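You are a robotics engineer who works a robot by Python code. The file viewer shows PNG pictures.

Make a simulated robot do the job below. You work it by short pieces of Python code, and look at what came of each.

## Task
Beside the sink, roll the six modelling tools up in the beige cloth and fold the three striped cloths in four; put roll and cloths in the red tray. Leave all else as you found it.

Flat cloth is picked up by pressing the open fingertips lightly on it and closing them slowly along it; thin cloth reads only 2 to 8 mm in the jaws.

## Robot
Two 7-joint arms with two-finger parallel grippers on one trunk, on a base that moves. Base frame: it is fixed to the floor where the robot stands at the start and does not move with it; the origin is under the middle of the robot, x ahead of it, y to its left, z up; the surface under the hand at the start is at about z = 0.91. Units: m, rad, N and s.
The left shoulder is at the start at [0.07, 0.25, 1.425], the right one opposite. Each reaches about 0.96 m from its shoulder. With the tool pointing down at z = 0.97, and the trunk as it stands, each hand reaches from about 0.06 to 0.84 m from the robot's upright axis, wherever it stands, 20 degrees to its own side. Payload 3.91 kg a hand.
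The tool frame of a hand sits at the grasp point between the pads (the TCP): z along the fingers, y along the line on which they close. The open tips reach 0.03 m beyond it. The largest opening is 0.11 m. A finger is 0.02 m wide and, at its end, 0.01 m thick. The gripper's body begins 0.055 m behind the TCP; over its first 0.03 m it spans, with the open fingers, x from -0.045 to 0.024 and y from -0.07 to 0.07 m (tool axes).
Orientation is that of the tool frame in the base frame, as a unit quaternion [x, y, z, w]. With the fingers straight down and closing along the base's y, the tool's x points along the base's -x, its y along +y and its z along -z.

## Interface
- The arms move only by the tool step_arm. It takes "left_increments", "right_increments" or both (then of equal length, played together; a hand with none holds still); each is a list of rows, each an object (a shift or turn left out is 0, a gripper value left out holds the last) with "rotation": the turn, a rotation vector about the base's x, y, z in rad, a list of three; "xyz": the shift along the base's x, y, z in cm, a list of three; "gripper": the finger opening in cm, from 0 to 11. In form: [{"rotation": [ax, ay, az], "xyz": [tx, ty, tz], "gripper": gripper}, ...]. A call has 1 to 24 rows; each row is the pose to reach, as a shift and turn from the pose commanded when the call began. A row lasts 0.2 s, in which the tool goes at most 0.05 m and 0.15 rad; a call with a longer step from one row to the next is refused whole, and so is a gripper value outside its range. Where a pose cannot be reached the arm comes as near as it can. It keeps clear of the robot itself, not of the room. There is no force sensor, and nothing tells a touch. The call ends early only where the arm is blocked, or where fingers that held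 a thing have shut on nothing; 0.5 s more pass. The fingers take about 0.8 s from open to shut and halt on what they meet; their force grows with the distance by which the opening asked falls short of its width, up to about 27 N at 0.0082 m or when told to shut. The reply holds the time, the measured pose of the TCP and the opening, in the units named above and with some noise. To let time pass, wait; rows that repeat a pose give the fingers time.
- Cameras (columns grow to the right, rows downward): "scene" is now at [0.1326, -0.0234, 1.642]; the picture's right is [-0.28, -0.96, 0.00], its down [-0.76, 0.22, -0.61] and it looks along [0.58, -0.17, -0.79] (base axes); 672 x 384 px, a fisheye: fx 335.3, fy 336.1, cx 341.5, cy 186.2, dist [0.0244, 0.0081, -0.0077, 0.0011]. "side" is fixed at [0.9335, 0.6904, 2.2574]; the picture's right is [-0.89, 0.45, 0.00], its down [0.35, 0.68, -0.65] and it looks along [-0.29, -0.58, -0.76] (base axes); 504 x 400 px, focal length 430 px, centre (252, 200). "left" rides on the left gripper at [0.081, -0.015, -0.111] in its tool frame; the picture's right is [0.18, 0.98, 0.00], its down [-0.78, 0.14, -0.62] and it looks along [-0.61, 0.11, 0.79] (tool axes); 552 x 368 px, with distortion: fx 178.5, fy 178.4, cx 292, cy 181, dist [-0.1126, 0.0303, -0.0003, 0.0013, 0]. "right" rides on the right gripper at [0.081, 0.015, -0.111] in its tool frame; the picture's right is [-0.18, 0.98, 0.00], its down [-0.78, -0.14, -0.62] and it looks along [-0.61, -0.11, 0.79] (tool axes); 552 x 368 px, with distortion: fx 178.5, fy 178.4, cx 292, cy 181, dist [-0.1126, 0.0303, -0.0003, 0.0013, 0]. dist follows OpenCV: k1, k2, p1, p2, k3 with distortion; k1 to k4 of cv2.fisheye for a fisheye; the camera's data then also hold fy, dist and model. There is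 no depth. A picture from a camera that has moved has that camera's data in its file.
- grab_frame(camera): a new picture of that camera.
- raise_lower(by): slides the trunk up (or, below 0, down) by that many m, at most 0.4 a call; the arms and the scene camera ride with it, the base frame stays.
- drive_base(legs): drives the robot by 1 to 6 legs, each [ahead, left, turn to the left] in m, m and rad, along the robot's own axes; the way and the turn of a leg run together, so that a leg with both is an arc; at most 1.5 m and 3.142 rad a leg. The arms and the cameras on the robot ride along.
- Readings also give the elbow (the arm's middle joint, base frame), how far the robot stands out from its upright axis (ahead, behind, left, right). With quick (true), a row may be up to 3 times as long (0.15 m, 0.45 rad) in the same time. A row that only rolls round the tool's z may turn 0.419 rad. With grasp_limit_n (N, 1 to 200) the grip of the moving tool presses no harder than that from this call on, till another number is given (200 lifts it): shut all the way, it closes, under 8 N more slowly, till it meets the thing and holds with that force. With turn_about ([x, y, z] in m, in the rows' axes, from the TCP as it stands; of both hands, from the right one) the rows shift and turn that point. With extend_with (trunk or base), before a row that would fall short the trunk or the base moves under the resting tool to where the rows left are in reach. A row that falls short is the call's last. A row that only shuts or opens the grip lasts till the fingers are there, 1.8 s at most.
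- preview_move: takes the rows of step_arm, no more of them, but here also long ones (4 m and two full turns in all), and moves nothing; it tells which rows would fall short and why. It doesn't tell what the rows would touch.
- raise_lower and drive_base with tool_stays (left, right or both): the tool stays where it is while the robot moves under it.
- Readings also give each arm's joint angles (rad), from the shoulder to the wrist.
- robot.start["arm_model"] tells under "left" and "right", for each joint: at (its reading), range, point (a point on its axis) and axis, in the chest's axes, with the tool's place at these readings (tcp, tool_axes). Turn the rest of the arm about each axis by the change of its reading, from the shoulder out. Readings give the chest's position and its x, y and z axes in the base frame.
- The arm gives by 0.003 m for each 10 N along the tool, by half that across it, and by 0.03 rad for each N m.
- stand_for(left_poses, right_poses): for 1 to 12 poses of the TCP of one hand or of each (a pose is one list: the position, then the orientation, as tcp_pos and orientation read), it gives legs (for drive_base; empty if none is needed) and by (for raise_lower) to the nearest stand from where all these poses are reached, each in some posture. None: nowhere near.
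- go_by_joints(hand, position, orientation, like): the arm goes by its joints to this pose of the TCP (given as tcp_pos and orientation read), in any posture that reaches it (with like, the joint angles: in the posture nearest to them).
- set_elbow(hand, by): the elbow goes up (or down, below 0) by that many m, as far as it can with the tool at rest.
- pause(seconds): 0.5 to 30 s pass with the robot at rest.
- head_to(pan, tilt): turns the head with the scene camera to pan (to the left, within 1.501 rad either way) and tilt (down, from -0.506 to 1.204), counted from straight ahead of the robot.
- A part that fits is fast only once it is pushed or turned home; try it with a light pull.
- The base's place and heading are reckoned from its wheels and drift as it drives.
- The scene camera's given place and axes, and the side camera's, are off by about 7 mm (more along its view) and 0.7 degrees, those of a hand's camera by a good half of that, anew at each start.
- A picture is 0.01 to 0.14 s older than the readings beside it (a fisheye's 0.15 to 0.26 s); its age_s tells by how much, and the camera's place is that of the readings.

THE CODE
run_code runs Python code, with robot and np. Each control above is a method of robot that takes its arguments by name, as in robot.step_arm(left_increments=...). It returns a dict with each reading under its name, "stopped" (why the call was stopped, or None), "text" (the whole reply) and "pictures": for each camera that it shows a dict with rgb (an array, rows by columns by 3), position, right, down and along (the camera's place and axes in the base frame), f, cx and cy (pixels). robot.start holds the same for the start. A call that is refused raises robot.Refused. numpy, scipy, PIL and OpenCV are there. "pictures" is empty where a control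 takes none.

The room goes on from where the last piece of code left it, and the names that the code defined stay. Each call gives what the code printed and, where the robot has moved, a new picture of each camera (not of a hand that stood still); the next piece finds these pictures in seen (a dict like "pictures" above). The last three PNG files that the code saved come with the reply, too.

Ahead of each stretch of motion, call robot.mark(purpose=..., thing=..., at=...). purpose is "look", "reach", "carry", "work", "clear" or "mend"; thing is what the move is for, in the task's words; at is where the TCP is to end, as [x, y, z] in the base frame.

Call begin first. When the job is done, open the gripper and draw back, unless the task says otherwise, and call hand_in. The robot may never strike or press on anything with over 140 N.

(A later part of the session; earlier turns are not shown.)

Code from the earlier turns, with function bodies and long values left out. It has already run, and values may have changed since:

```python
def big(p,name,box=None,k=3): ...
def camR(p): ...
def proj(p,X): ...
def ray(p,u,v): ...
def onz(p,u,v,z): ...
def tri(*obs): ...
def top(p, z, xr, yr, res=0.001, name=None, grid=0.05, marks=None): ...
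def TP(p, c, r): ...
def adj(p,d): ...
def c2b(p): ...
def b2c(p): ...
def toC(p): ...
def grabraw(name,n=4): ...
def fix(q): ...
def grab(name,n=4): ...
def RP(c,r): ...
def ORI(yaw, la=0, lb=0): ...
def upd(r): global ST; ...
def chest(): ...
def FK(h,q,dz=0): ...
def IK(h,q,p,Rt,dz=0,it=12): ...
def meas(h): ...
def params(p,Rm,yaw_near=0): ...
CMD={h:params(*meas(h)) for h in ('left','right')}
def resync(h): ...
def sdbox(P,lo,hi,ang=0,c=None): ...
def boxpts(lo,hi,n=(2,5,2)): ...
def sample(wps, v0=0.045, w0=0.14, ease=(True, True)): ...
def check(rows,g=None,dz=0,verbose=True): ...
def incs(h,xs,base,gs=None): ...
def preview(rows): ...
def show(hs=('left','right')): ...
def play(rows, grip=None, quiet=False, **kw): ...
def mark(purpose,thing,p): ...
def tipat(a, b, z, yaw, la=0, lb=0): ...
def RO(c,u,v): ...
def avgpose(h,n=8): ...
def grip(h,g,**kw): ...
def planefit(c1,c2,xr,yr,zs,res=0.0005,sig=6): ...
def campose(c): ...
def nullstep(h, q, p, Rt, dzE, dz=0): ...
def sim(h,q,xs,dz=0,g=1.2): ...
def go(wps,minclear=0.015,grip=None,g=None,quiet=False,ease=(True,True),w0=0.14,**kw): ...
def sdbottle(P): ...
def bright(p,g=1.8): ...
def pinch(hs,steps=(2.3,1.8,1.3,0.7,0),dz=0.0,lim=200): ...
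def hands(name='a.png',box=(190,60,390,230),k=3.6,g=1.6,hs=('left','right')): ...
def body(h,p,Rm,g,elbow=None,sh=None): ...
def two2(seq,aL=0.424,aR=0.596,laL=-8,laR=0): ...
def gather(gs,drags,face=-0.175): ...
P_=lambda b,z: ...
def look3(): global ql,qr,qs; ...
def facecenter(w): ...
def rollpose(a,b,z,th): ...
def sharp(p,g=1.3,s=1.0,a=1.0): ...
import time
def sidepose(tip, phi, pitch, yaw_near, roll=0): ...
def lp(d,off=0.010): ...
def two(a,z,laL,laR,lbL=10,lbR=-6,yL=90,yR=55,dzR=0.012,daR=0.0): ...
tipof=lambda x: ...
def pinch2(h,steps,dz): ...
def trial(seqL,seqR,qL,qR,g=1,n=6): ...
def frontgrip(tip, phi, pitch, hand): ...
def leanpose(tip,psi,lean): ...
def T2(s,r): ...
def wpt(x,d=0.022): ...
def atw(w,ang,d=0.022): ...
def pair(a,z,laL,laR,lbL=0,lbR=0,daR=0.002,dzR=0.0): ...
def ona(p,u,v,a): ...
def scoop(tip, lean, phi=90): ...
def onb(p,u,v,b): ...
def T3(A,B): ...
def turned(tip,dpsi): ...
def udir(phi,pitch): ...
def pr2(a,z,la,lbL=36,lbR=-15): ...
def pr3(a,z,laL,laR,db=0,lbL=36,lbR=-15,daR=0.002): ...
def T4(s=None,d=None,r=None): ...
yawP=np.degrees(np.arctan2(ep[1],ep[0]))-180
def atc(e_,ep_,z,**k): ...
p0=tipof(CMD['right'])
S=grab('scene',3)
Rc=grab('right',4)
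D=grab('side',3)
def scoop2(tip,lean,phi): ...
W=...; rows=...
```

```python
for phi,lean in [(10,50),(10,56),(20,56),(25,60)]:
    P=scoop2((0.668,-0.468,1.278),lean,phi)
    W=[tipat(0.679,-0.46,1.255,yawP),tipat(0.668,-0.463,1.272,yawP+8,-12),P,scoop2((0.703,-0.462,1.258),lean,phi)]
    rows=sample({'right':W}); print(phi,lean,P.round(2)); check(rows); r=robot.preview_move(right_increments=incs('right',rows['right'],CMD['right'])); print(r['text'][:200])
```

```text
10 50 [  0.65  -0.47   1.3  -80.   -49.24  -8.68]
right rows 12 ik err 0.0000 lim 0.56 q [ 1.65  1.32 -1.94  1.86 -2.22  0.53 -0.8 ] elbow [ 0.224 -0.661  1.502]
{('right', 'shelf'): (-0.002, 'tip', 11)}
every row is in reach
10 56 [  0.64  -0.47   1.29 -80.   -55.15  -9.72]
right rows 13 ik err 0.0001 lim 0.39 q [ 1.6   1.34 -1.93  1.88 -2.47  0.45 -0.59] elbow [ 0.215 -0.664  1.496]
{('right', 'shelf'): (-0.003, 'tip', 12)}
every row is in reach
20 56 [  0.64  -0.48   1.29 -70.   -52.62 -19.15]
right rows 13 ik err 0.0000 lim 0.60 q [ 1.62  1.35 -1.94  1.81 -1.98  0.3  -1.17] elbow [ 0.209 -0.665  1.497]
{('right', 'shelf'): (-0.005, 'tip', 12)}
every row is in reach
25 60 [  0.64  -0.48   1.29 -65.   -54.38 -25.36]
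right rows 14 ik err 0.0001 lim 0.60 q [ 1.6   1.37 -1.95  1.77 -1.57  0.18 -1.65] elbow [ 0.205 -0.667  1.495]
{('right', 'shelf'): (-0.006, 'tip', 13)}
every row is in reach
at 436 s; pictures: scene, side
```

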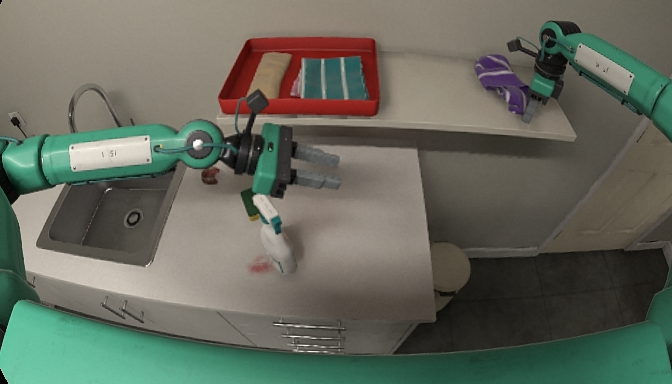

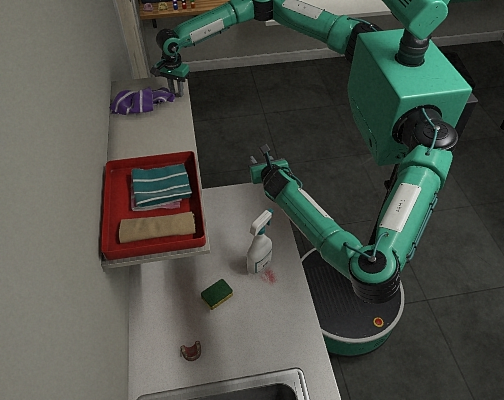

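```python
P=scoop2((0.670,-0.468,1.280),55,5)
Wd=[tipat(0.70,-0.459,1.2535,yawP),tipat(0.682,-0.459,1.2545,yawP)]
ra=sample({'right':Wd,'v':[0.014,0.009]})
c0=CMD['right'].copy(); CMD['right']=Wd[-1]
rb=sample({'right':[tipat(0.680,-0.460,1.268,yawP+2,-3),tipat(0.672,-0.465,1.280,-102,-28),P],'v':[0.012,0.02,0.02]})
CMD['right']=c0
rows={'right':np.vstack([ra['right'],rb['right']])}; rows['k']=np.arange(len(rows['right'])); check(rows,g=3)
r=robot.preview_move(right_increments=incs('right',rows['right'],CMD['right'])); print(r['text'][:200])
if 'every row' in r['text']:
    mark('mend','purple striped cloth',P)
    play(rows,grip={'right':{len(ra['right'])+3:3.2}})
    S=grab('scene',3); Rc=grab('right',4); D=grab('side',3)
    big(sharp(Rc,1.6),'a.png',(210,40,390,200),6)
    big(sharp(S,1.4),'c.png',(485,70,575,150),11)
    big(sharp(D,1.4),'b.png',(145,68,215,122),15)
```

```text
right rows 17 ik err 0.0001 lim 0.37 q [ 1.66  1.42 -1.93  2.01 -2.49  0.59 -0.53] elbow [ 0.185 -0.671  1.499]
{('right', 'shelf'): (0.001, 'tip', 4)}
every row is in reach
right at [ 0.6427 -0.4708  1.2979] [-85.2 -55.   -4.8] err mm [-2.8 -0.7  0.7] w 0.0319 elbow [ 0.177 -0.674  1.498] q [ 1.63  1.44 -1.89  2.03 -2.5   0.6  -0.52]
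t 439.9 chest z 1.4996
at 440 s; pictures: scene, right, side, a.png, c.png, b.png
```

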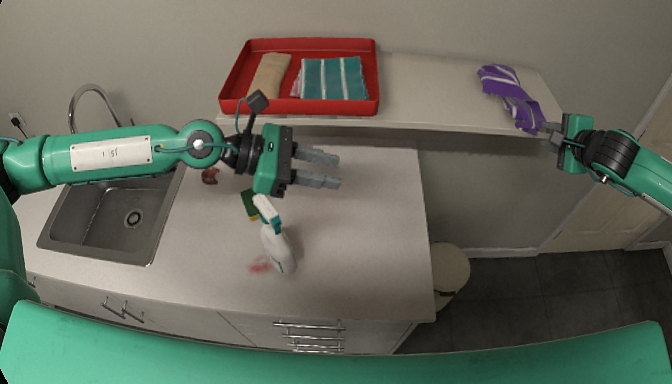

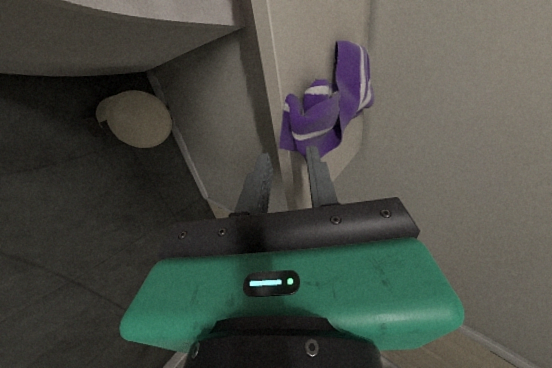

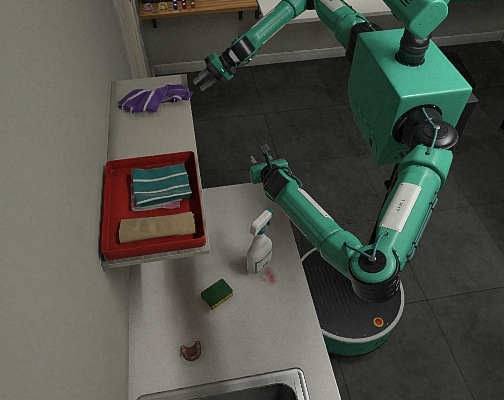

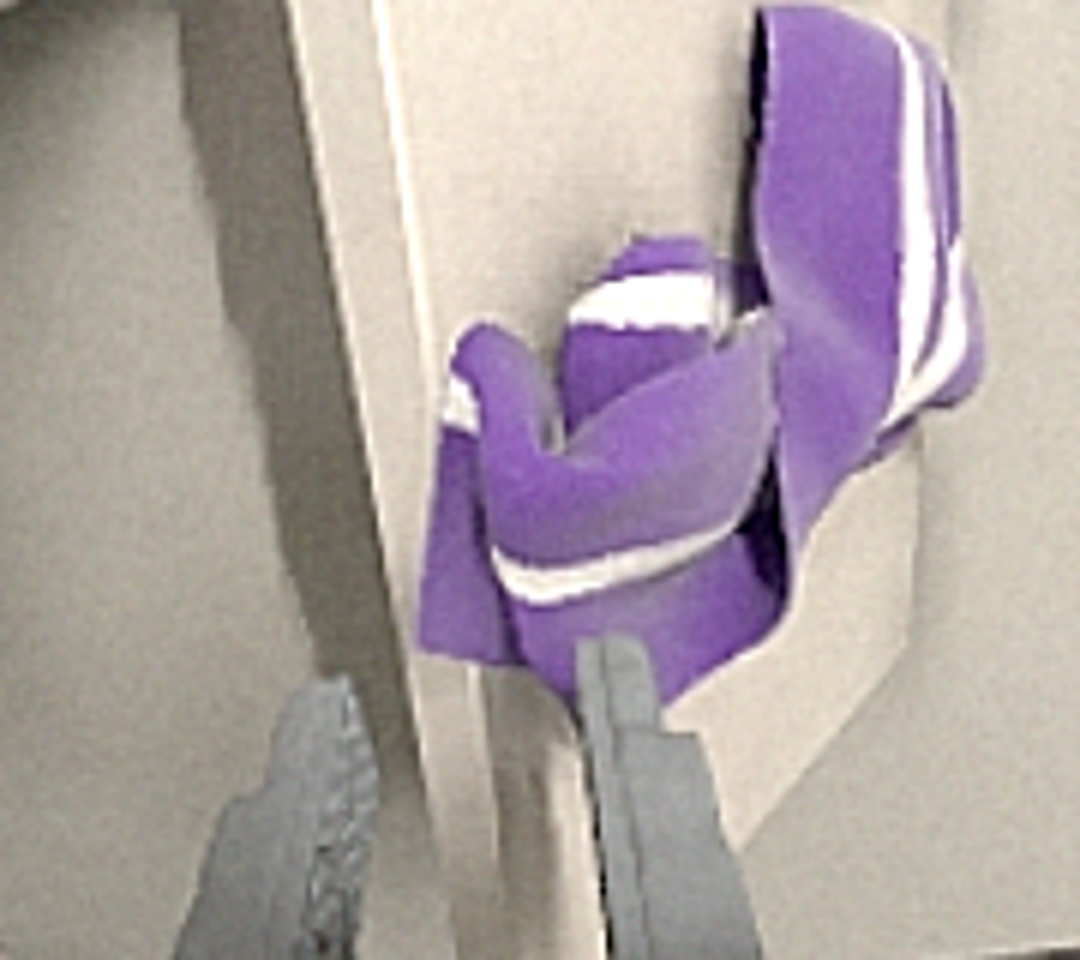

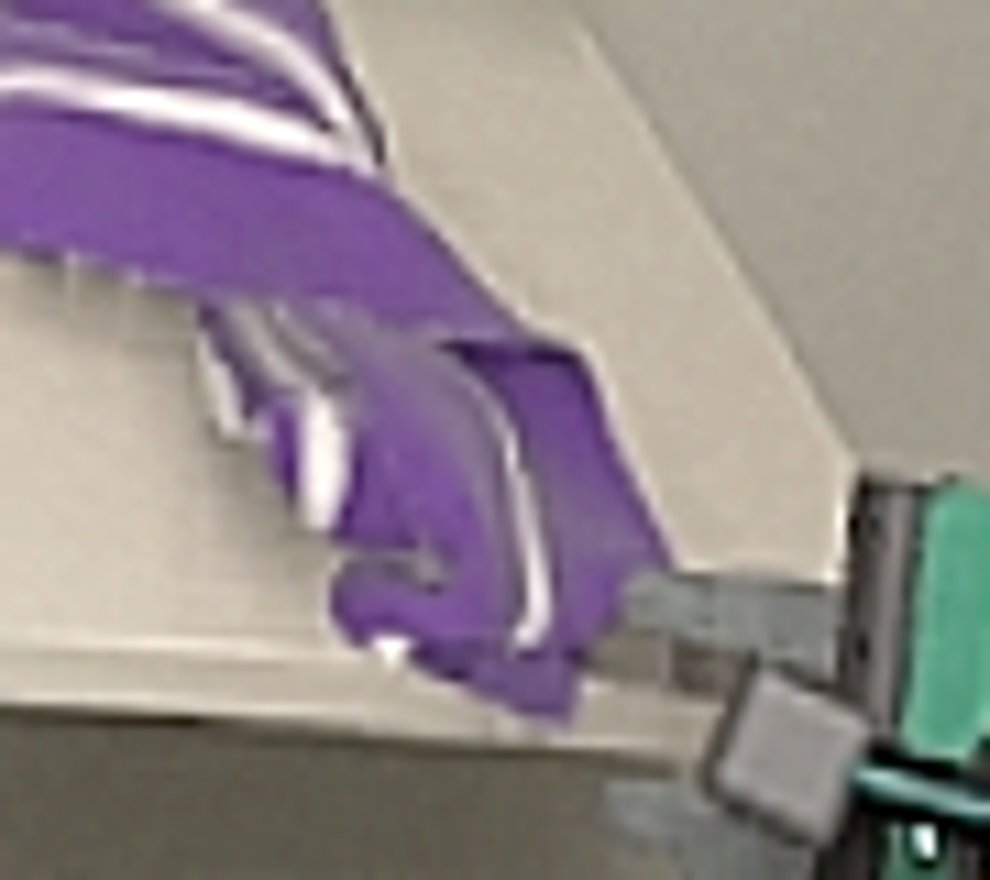

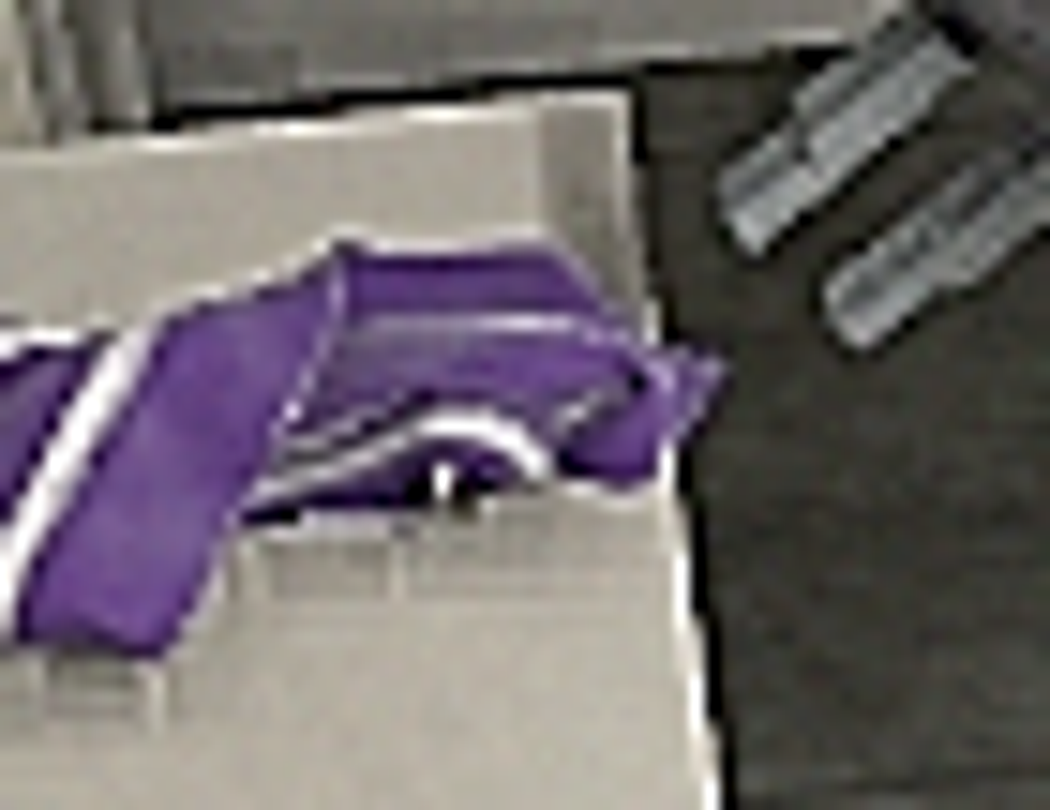

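```python
xm,Rm=meas('right'); tm=xm+0.03*Rm[:,2]; print(tm.round(4))
for s in (-1,1): 
    X=tm+s*Rm[:,1]*0.021+0.009*Rm[:,0]; print(X.round(4),proj(S,X),proj(D,X),proj(Rc,X))
oS=np.array([2.0,4.0]); oD=np.array([2.8,0.5])
print('corner',T4((536.8,135.6),(193.5,92.1),(279.7,148.3)),T4(None,(193.5,92.1),(279.7,148.3)))
print('stripe end',T4((520.5,129.5),(189.3,98.8),(284.3,108)))
print('hood',T4((532.5,128.5),(188,92),(292.5,132)))
for z in (1.254,1.256,1.258): print(z,onz(Rc,279.7+1.3,148.3+1.3,z).round(4),onz(Rc,289+1.3,150.8+1.3,z).round(4),onz(Rc,278.5+1.3,80+1.3,z).round(4))
```

```text
[ 0.6672 -0.4687  1.2808]
[ 0.6545 -0.4607  1.2636] [[539.79928358 140.52504467]] [[199.03458559  89.57156936]] [[265.56064021 156.43257508]]
[ 0.6784 -0.4588  1.298 ] [[541.55448943 121.70469741]] [[191.86804633  82.83653673]] [[311.78623534 149.10281406]]
corner (array([ 0.6876, -0.4664,  1.2555]), [0.0035, 0.0014, 0.0031]) (array([ 0.6871, -0.4694,  1.2529]), [0.0007, 0.0007])
stripe end (array([ 0.7071, -0.4297,  1.2532]), [0.0029, 0.0012, 0.0023])
hood (array([ 0.7071, -0.4578,  1.2614]), [0.0012, 0.0016, 0.0024])
1.254 [ 0.6867 -0.4694  1.254 ] [ 0.7016 -0.479   1.254 ] [ 0.7017 -0.404   1.254 ]
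1.256 [ 0.6846 -0.4682  1.256 ] [ 0.6992 -0.4776  1.256 ] [ 0.6993 -0.4038  1.256 ]
1.258 [ 0.6824 -0.4669  1.258 ] [ 0.6968 -0.4762  1.258 ] [ 0.6969 -0.4037  1.258 ]
at 440 s; pictures: none, as the robot has not moved
```

```python
oc=np.array([0.0028,0.0007,-0.0007])
def sc(a,z,b=-0.468,lean=58): return scoop2(np.array([a,b,z])+oc,lean,5)
W=[sc(0.670,1.270,lean=56),sc(0.674,1.259,lean=57.5),sc(0.682,1.2545),sc(0.690,1.2535),sc(0.6945,1.2535)]
rows={'right':np.array(W),'k':np.arange(len(W))}
mark('reach','purple striped cloth',sc(0.699,1.2575))
play(rows,grip={'right':{0:2.0}})
Rc=grab('right',4); big(sharp(Rc,1.6),'a.png',(240,95,350,205),9)
S=grab('scene',3); big(sharp(S,1.4),'c.png',(495,90,575,160),12)
```

```text
right at [ 0.6698 -0.4711  1.2696] [-85.3 -57.9  -5.1] err mm [-2.1 -1.6  0.9] w 0.0199 elbow [ 0.204 -0.667  1.49 ] q [ 1.53  1.36 -1.87  1.94 -2.71  0.52 -0.34]
t 441.3 chest z 1.4996
at 441 s; pictures: scene, right, side, a.png, c.png
```

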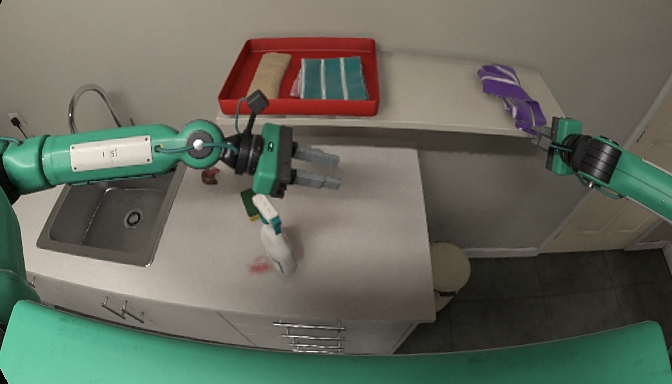

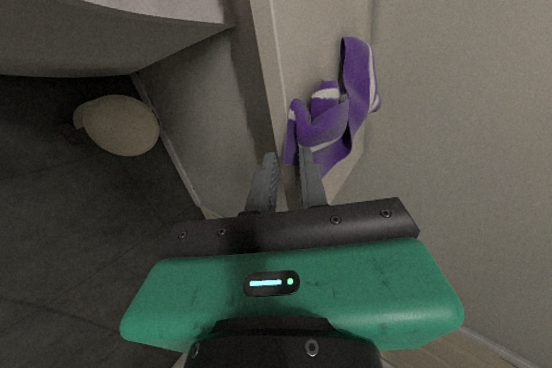

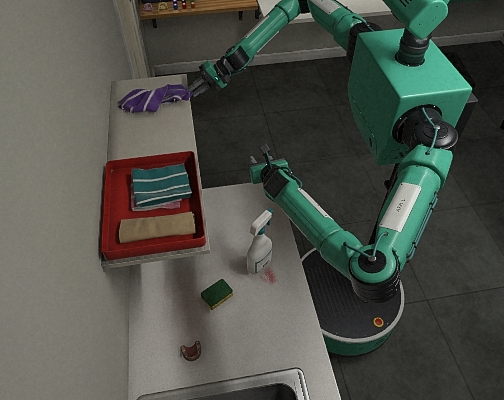

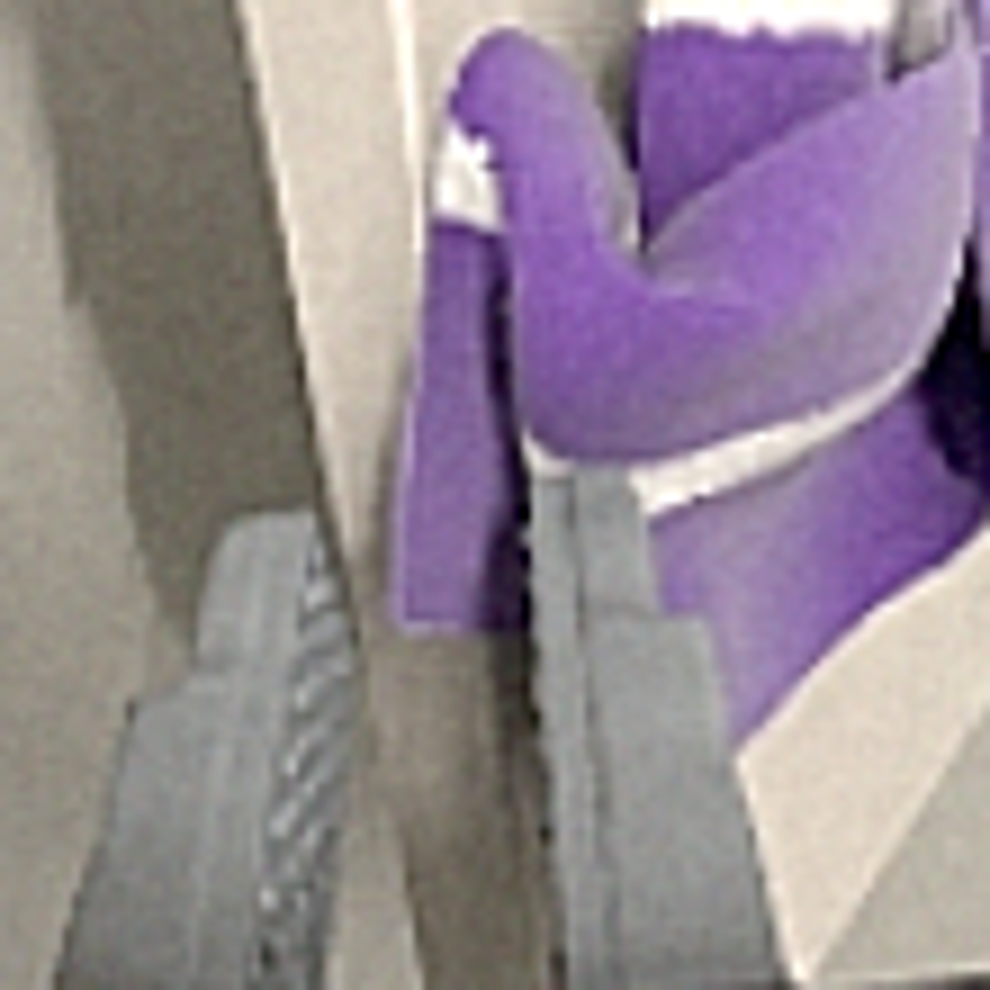

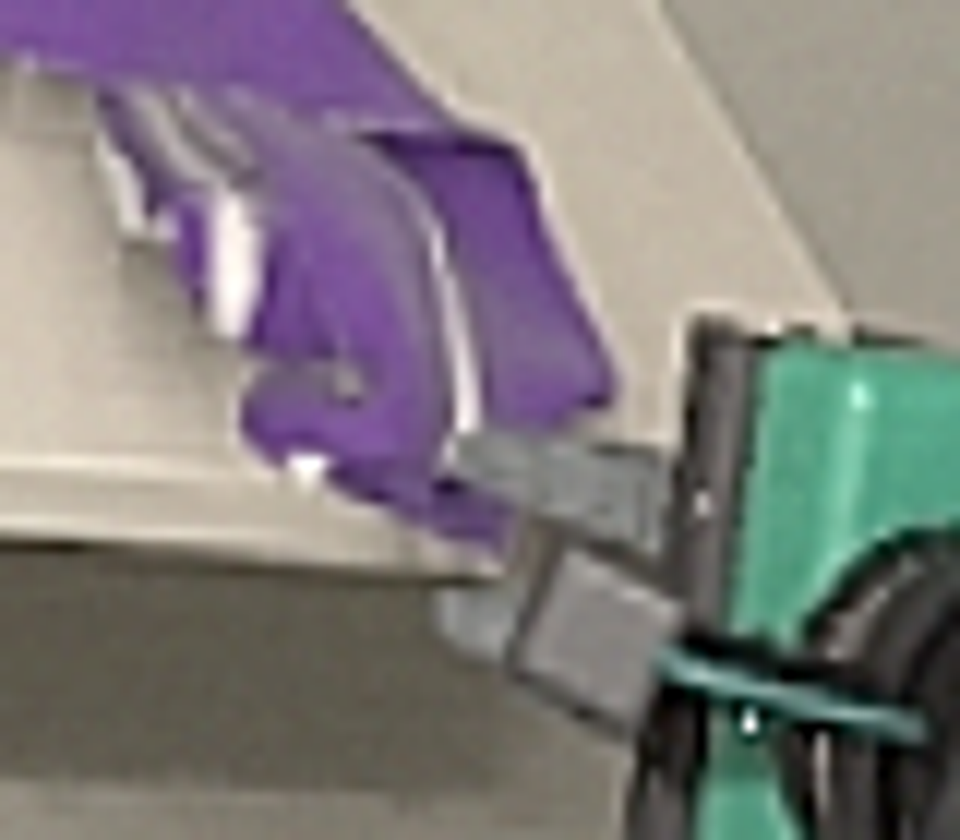

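```python
W=[sc(0.6955,1.2545,b=-0.467),sc(0.6968,1.256,b=-0.466),sc(0.6982,1.2575,b=-0.465)]
rows={'right':np.array(W),'k':np.arange(len(W))}
play(rows,grip={'right':{0:1.4,1:0}})
Rc=grab('right',4); big(sharp(Rc,1.6),'a.png',(240,95,350,205),9)
S=grab('scene',3); big(sharp(S,1.4),'c.png',(495,90,575,160),12)
```

```text
right at [ 0.6733 -0.4685  1.2739] [-85.3 -57.9  -5.1] err mm [-2.3 -2.   1.2] w 0.0019 elbow [ 0.209 -0.666  1.494] q [ 1.57  1.35 -1.92  1.94 -2.7   0.52 -0.34]
t 442.3 chest z 1.4997
at 442 s; pictures: scene, right, side, a.png, c.png
```

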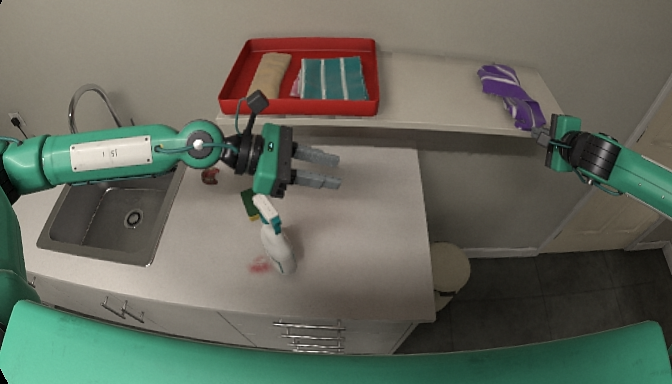

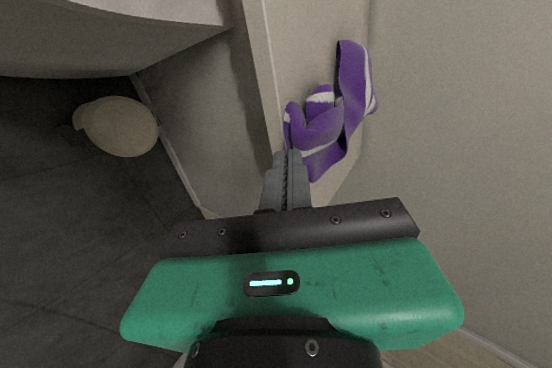

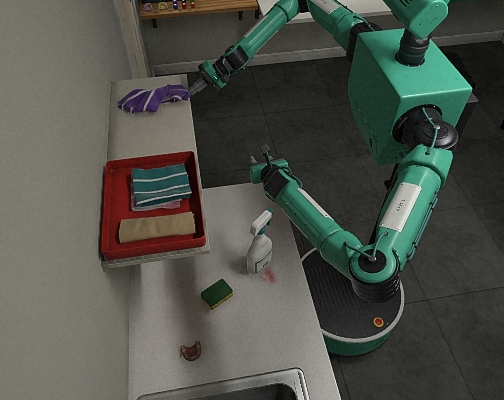

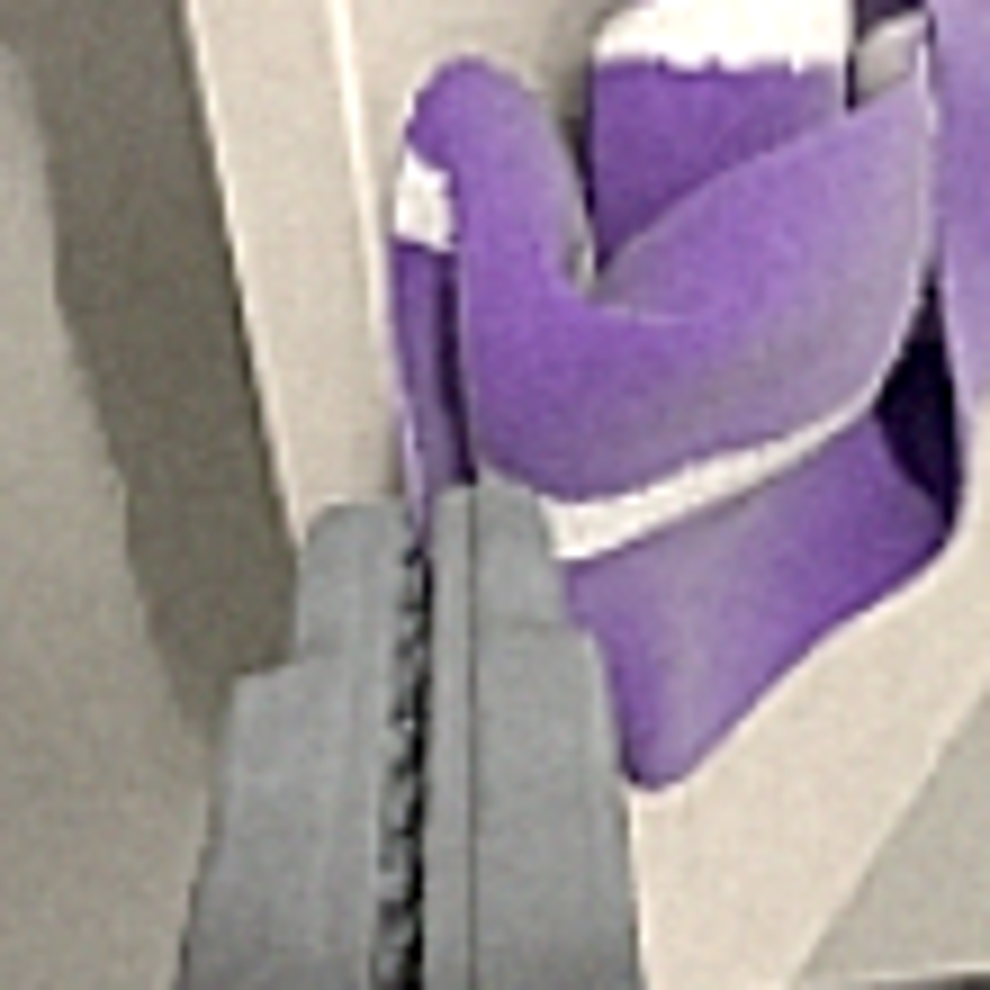

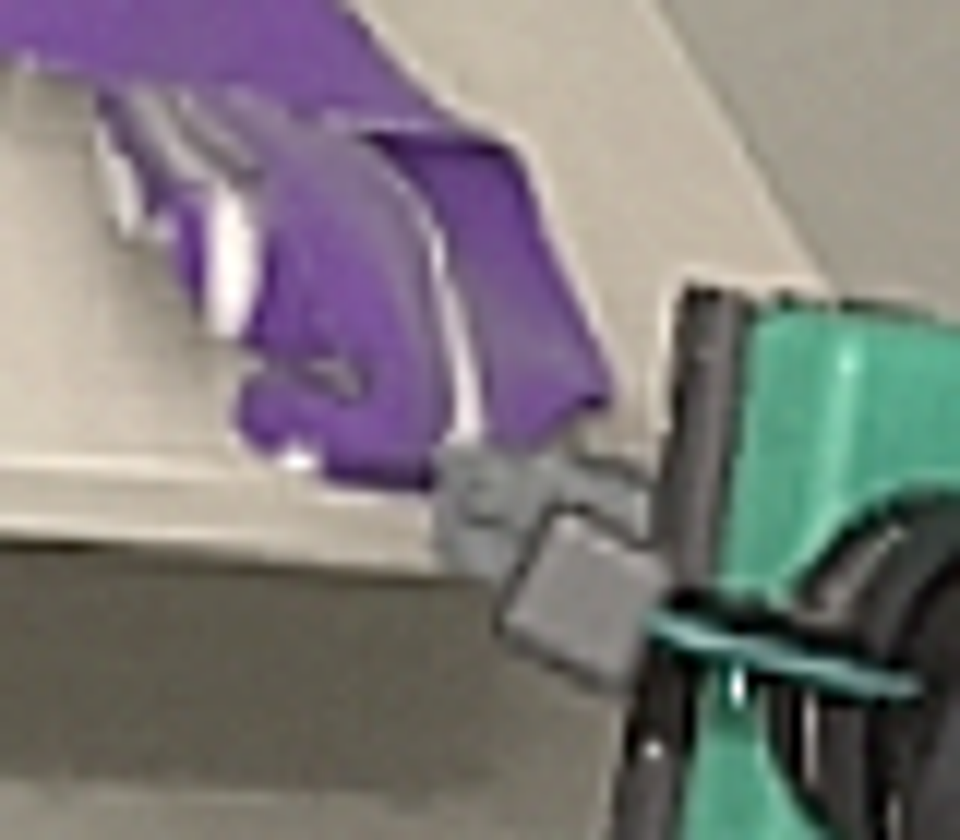

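```python
W=[tipat(0.703,-0.463,1.30,-86,-50,-4),tipat(0.725,-0.44,1.41,-88,-30,2),tipat(0.735,-0.37,1.54,-90,-18,8)]
wp={'right':W,'v':[0.02,0.03,0.035]}
rows=sample(wp); check(rows); r=robot.preview_move(right_increments=incs('right',rows['right'],CMD['right'])); print(r['text'][:200])
if 'every row' in r['text']:
    mark('carry','purple striped cloth',tipat(0.53,-0.18,1.45,-90,0,18))
    go(wp,minclear=0.0)
    S=grab('scene',3); Rc=grab('right',4); D=grab('side',3)
    big(sharp(Rc,1.6),'a.png',(200,20,400,220),5)
    big(sharp(S,1.4),'c.png',(430,0,580,150),7)
    big(sharp(D,1.4),'b.png',(110,20,220,140),9)
```

```text
right rows 12 ik err 0.0001 lim 0.28 q [ 2.21  0.73 -1.94  1.38 -1.42  1.55 -0.99] elbow [ 0.358 -0.532  1.678]
{('right', 'shelf'): (0.005, 'tip', 0)}
every row is in reach
right rows 12 ik err 0.0001 lim 0.28 q [ 2.21  0.73 -1.94  1.38 -1.42  1.55 -0.99] elbow [ 0.358 -0.532  1.678]
{('right', 'shelf'): (0.005, 'tip', 0)}
right at [ 0.7231 -0.3666  1.5697] [-90.4 -18.2   8.3] err mm [-2.7 -0.7  1.5] w 0.0019 elbow [ 0.359 -0.54   1.663] q [ 2.15  0.76 -1.82  1.41 -1.49  1.61 -0.96]
t 445.3 chest z 1.4999
at 447 s; pictures: scene, right, side, a.png, c.png, b.png
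```

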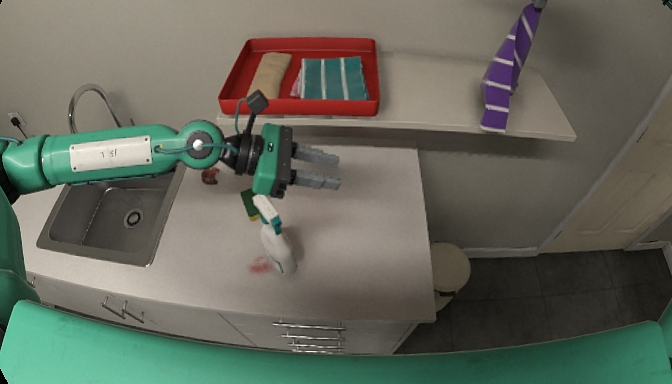

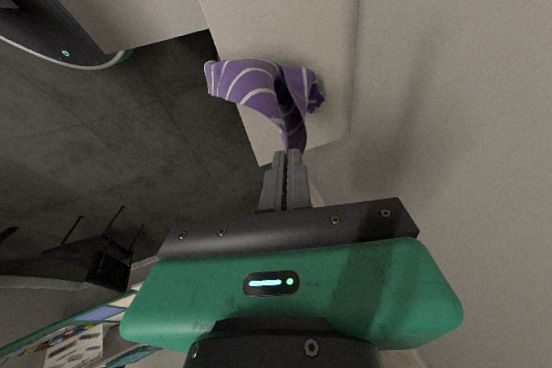

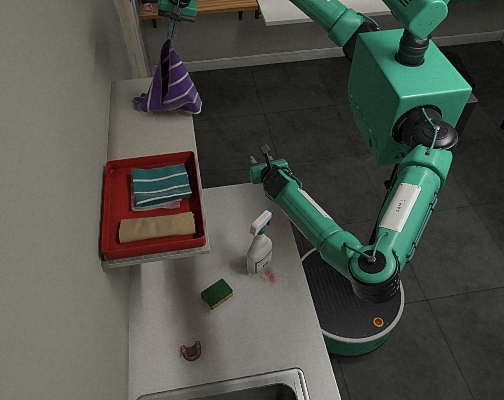

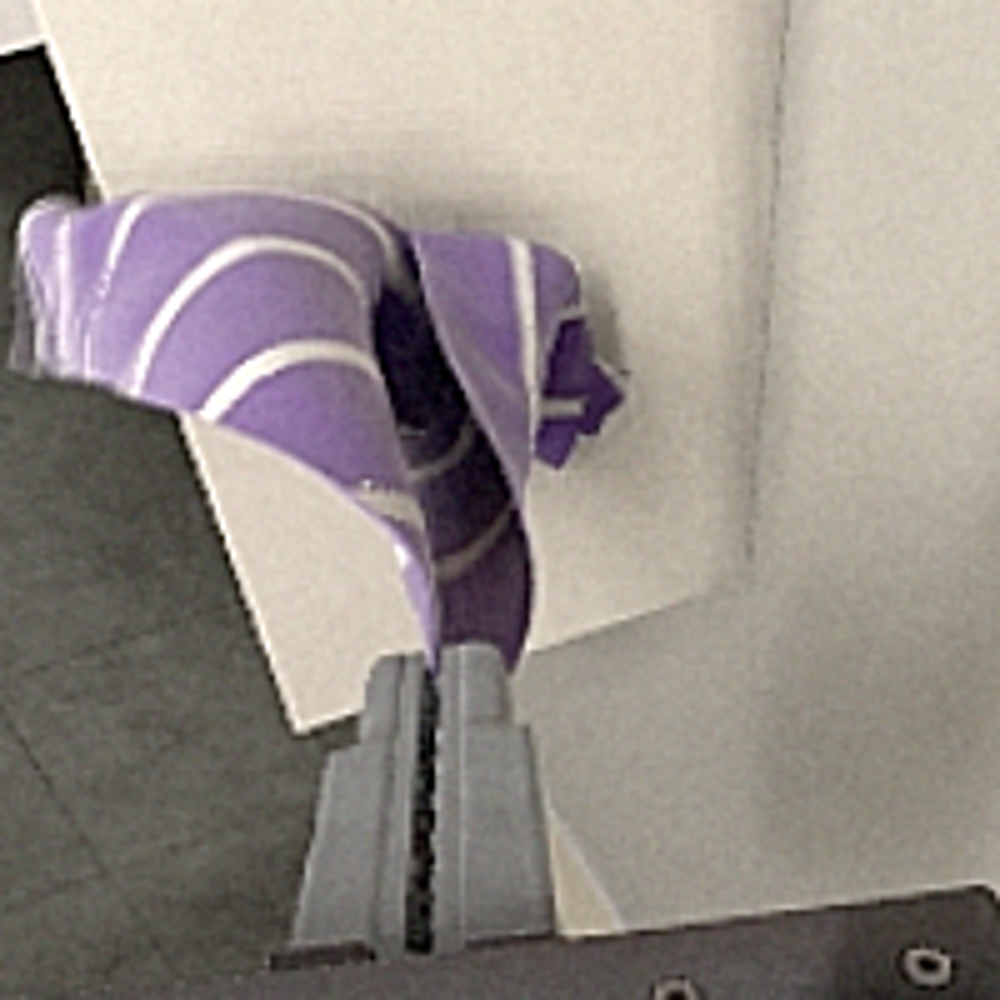

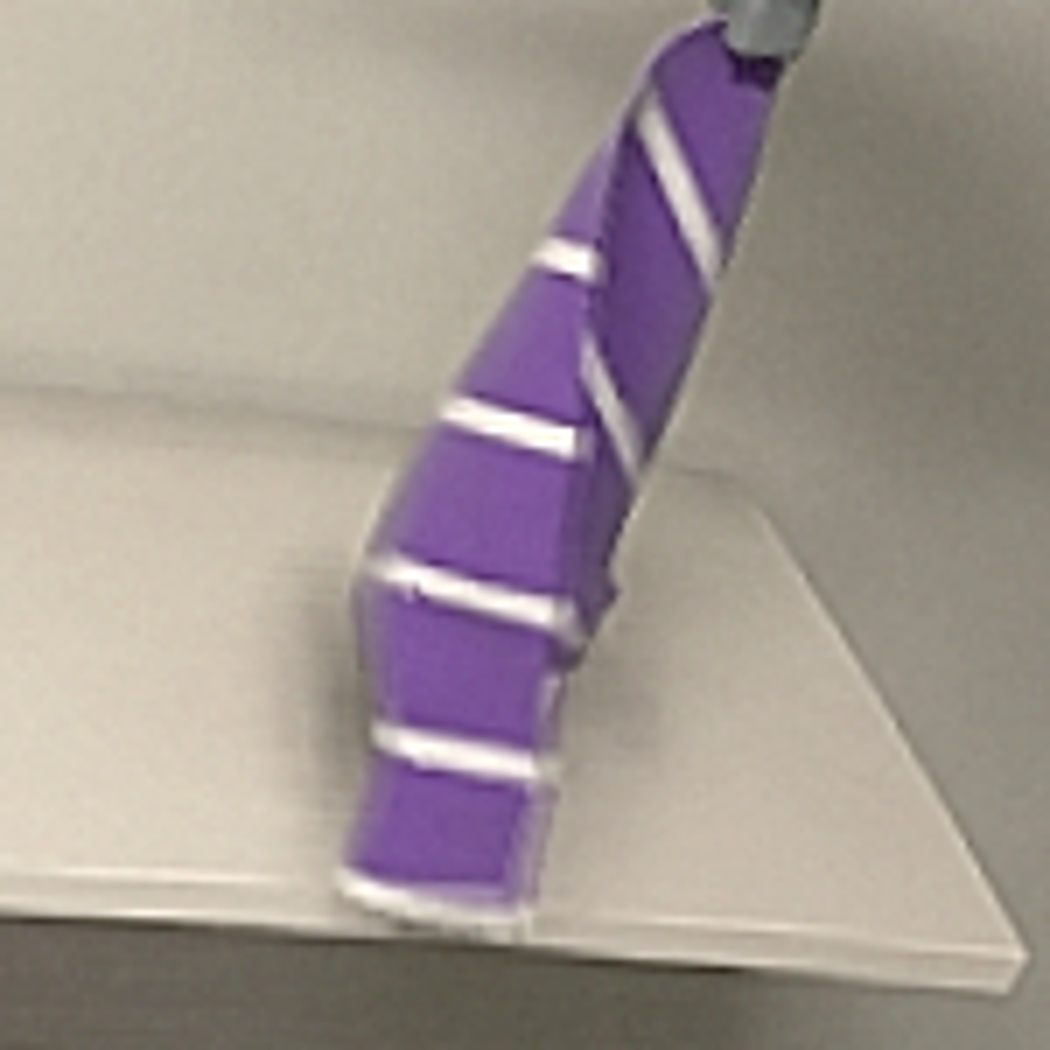

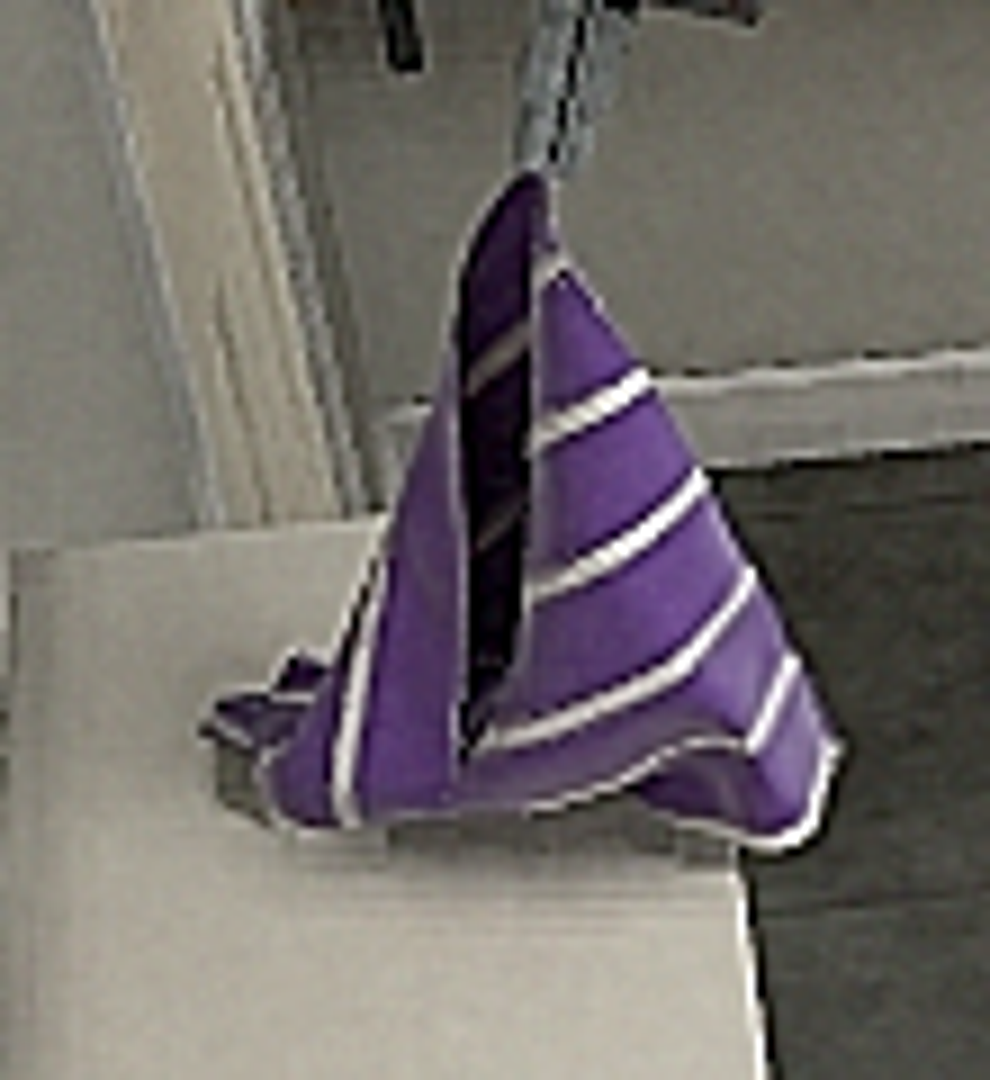

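```python
W=[tipat(0.69,-0.275,1.62,-90,-18,10),tipat(0.57,-0.20,1.645,-90,-15,10),tipat(0.535,-0.18,1.55,-90,-4,14)]
wp={'right':W,'v':[0.035,0.03,0.025]}
rows=sample(wp); check(rows); r=robot.preview_move(right_increments=incs('right',rows['right'],CMD['right'])); print(r['text'][:200])
if 'every row' in r['text']:
    go(wp)
    time.sleep(2.2)
    S=grab('scene',2); Rc=grab('right',2); D=grab('side',2); Lc=grab('left',2)
    hands('a.png',box=(170,0,410,220),k=3.2,g=1.6)
    big(sharp(S,1.4),'c.png',(340,0,520,240),4.5)
    big(sharp(D,1.4),'b.png',(170,30,300,190),7)
```

```text
right rows 14 ik err 0.0000 lim 0.18 q [ 2.31  0.53 -1.79  1.78 -1.08  1.82 -0.4 ] elbow [ 0.37  -0.465  1.735]
{}
every row is in reach
right rows 14 ik err 0.0000 lim 0.18 q [ 2.31  0.53 -1.79  1.78 -1.08  1.82 -0.4 ] elbow [ 0.37  -0.465  1.735]
{}
right at [ 0.5308 -0.1737  1.5807] [-90.   -4.   14.1] err mm [-2.1 -0.9  1.7] w 0.0019 elbow [ 0.352 -0.462  1.755] q [ 2.39  0.52 -1.88  1.8  -1.03  1.76 -0.42]
t 451.1 chest z 1.4994
at 456 s; pictures: scene, right, side, a.png, c.png, b.png
```

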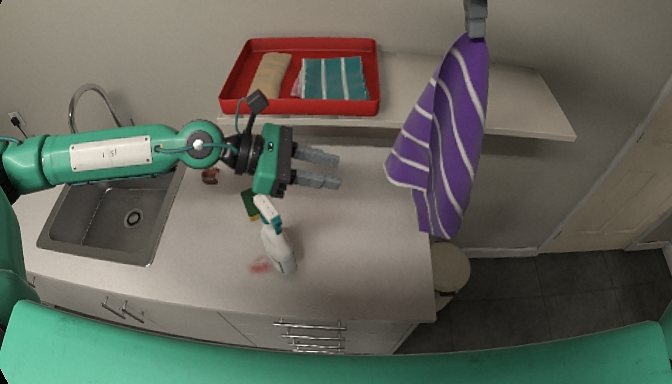

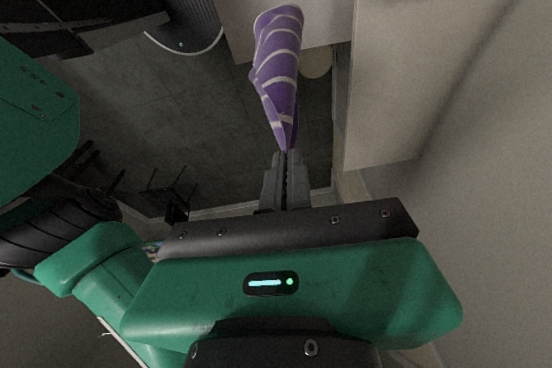

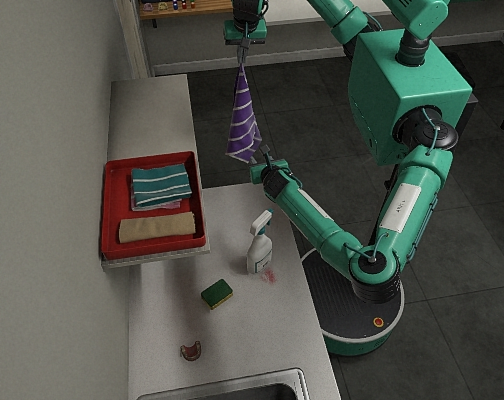

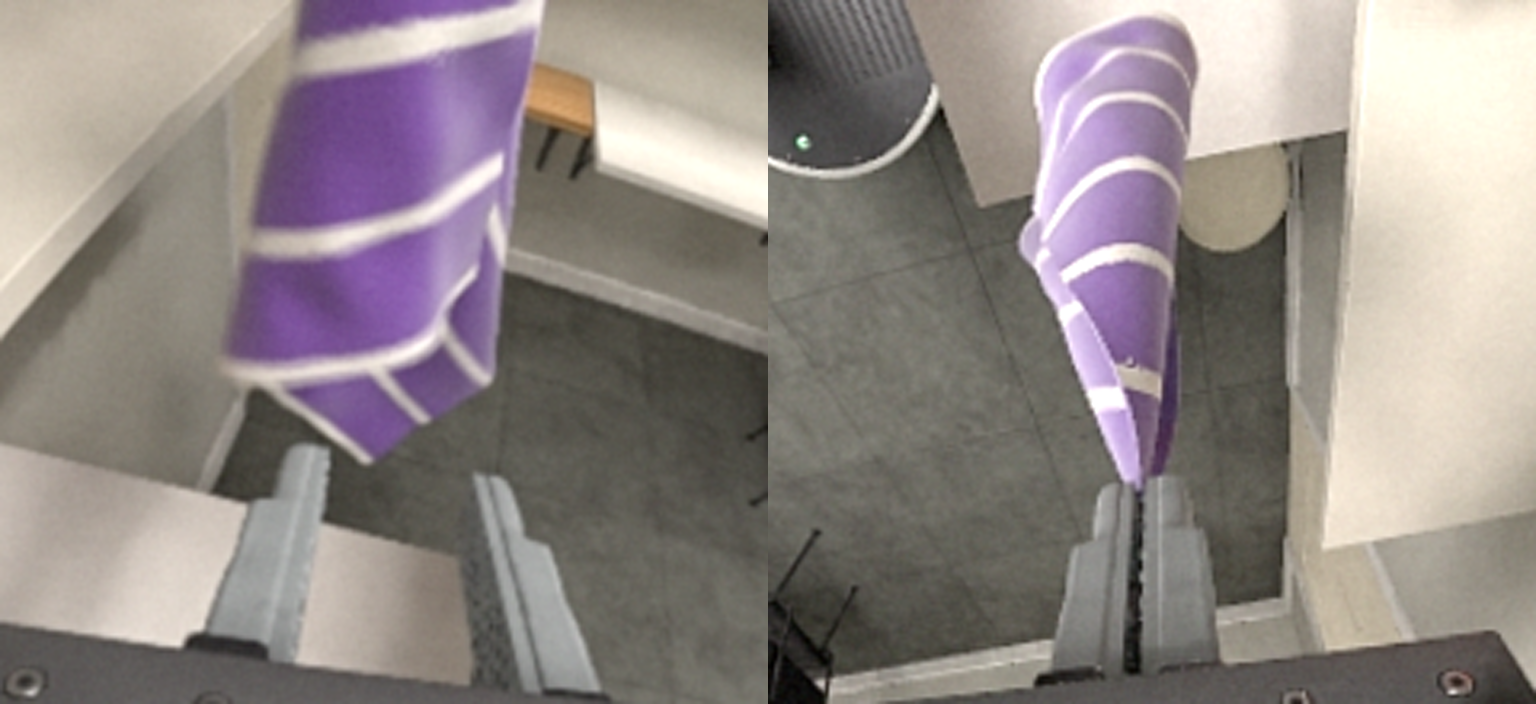

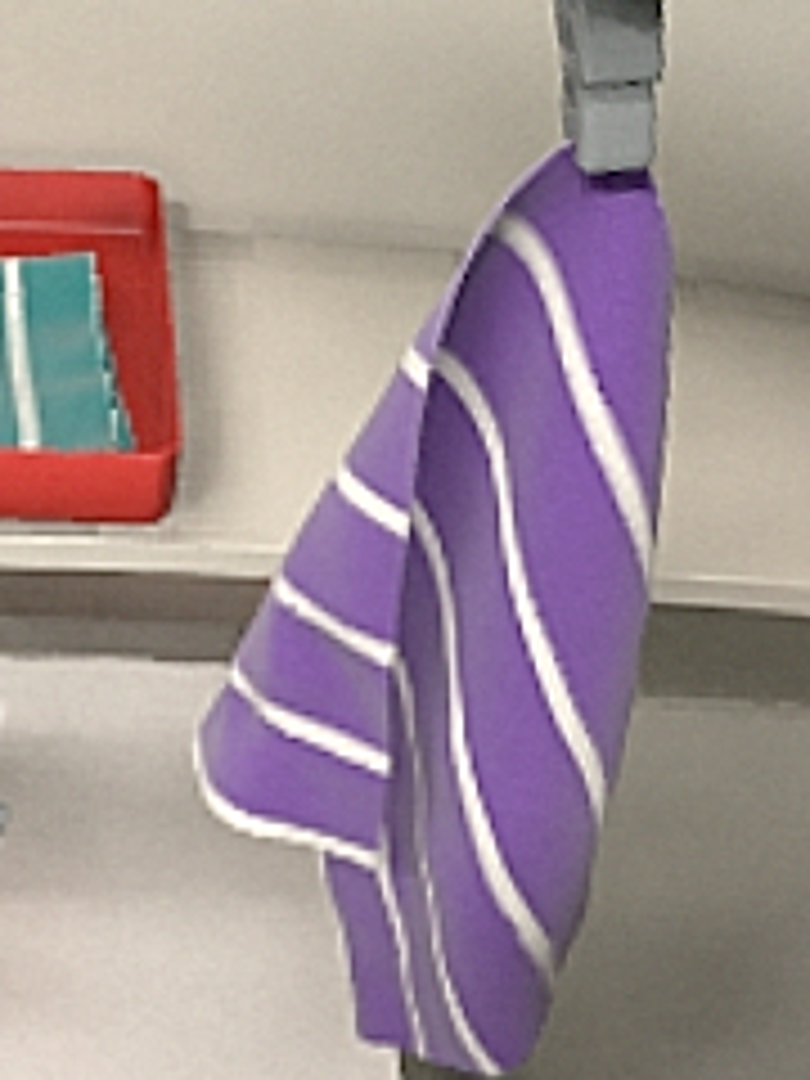

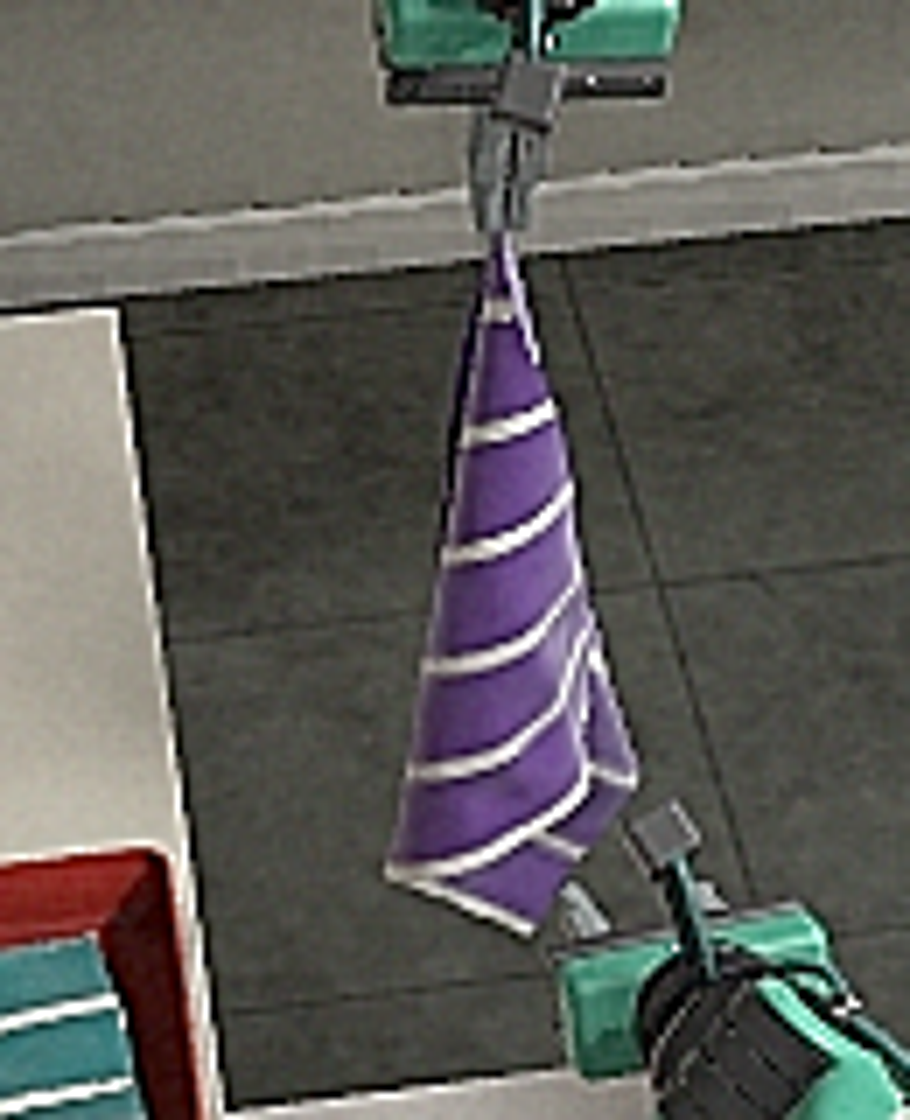

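```python
time.sleep(2.0)
S=grab('scene',3); Rc=grab('right',2); D=grab('side',3); Lc=grab('left',2)
big(sharp(S,1.3),'c.png',(378,110,488,245),8)
big(sharp(D,1.4),'b.png',(220,95,275,170),14)
big(sharp(Lc,1.5),'a.png',(230,10,350,155),7)
t=tipof(CMD['right']); print(proj(S,t),proj(D,t))
```

```text
[[472.67337406  29.84318154]] [[240.08707999  60.49993551]]
at 456 s; pictures: c.png, b.png, a.png
```

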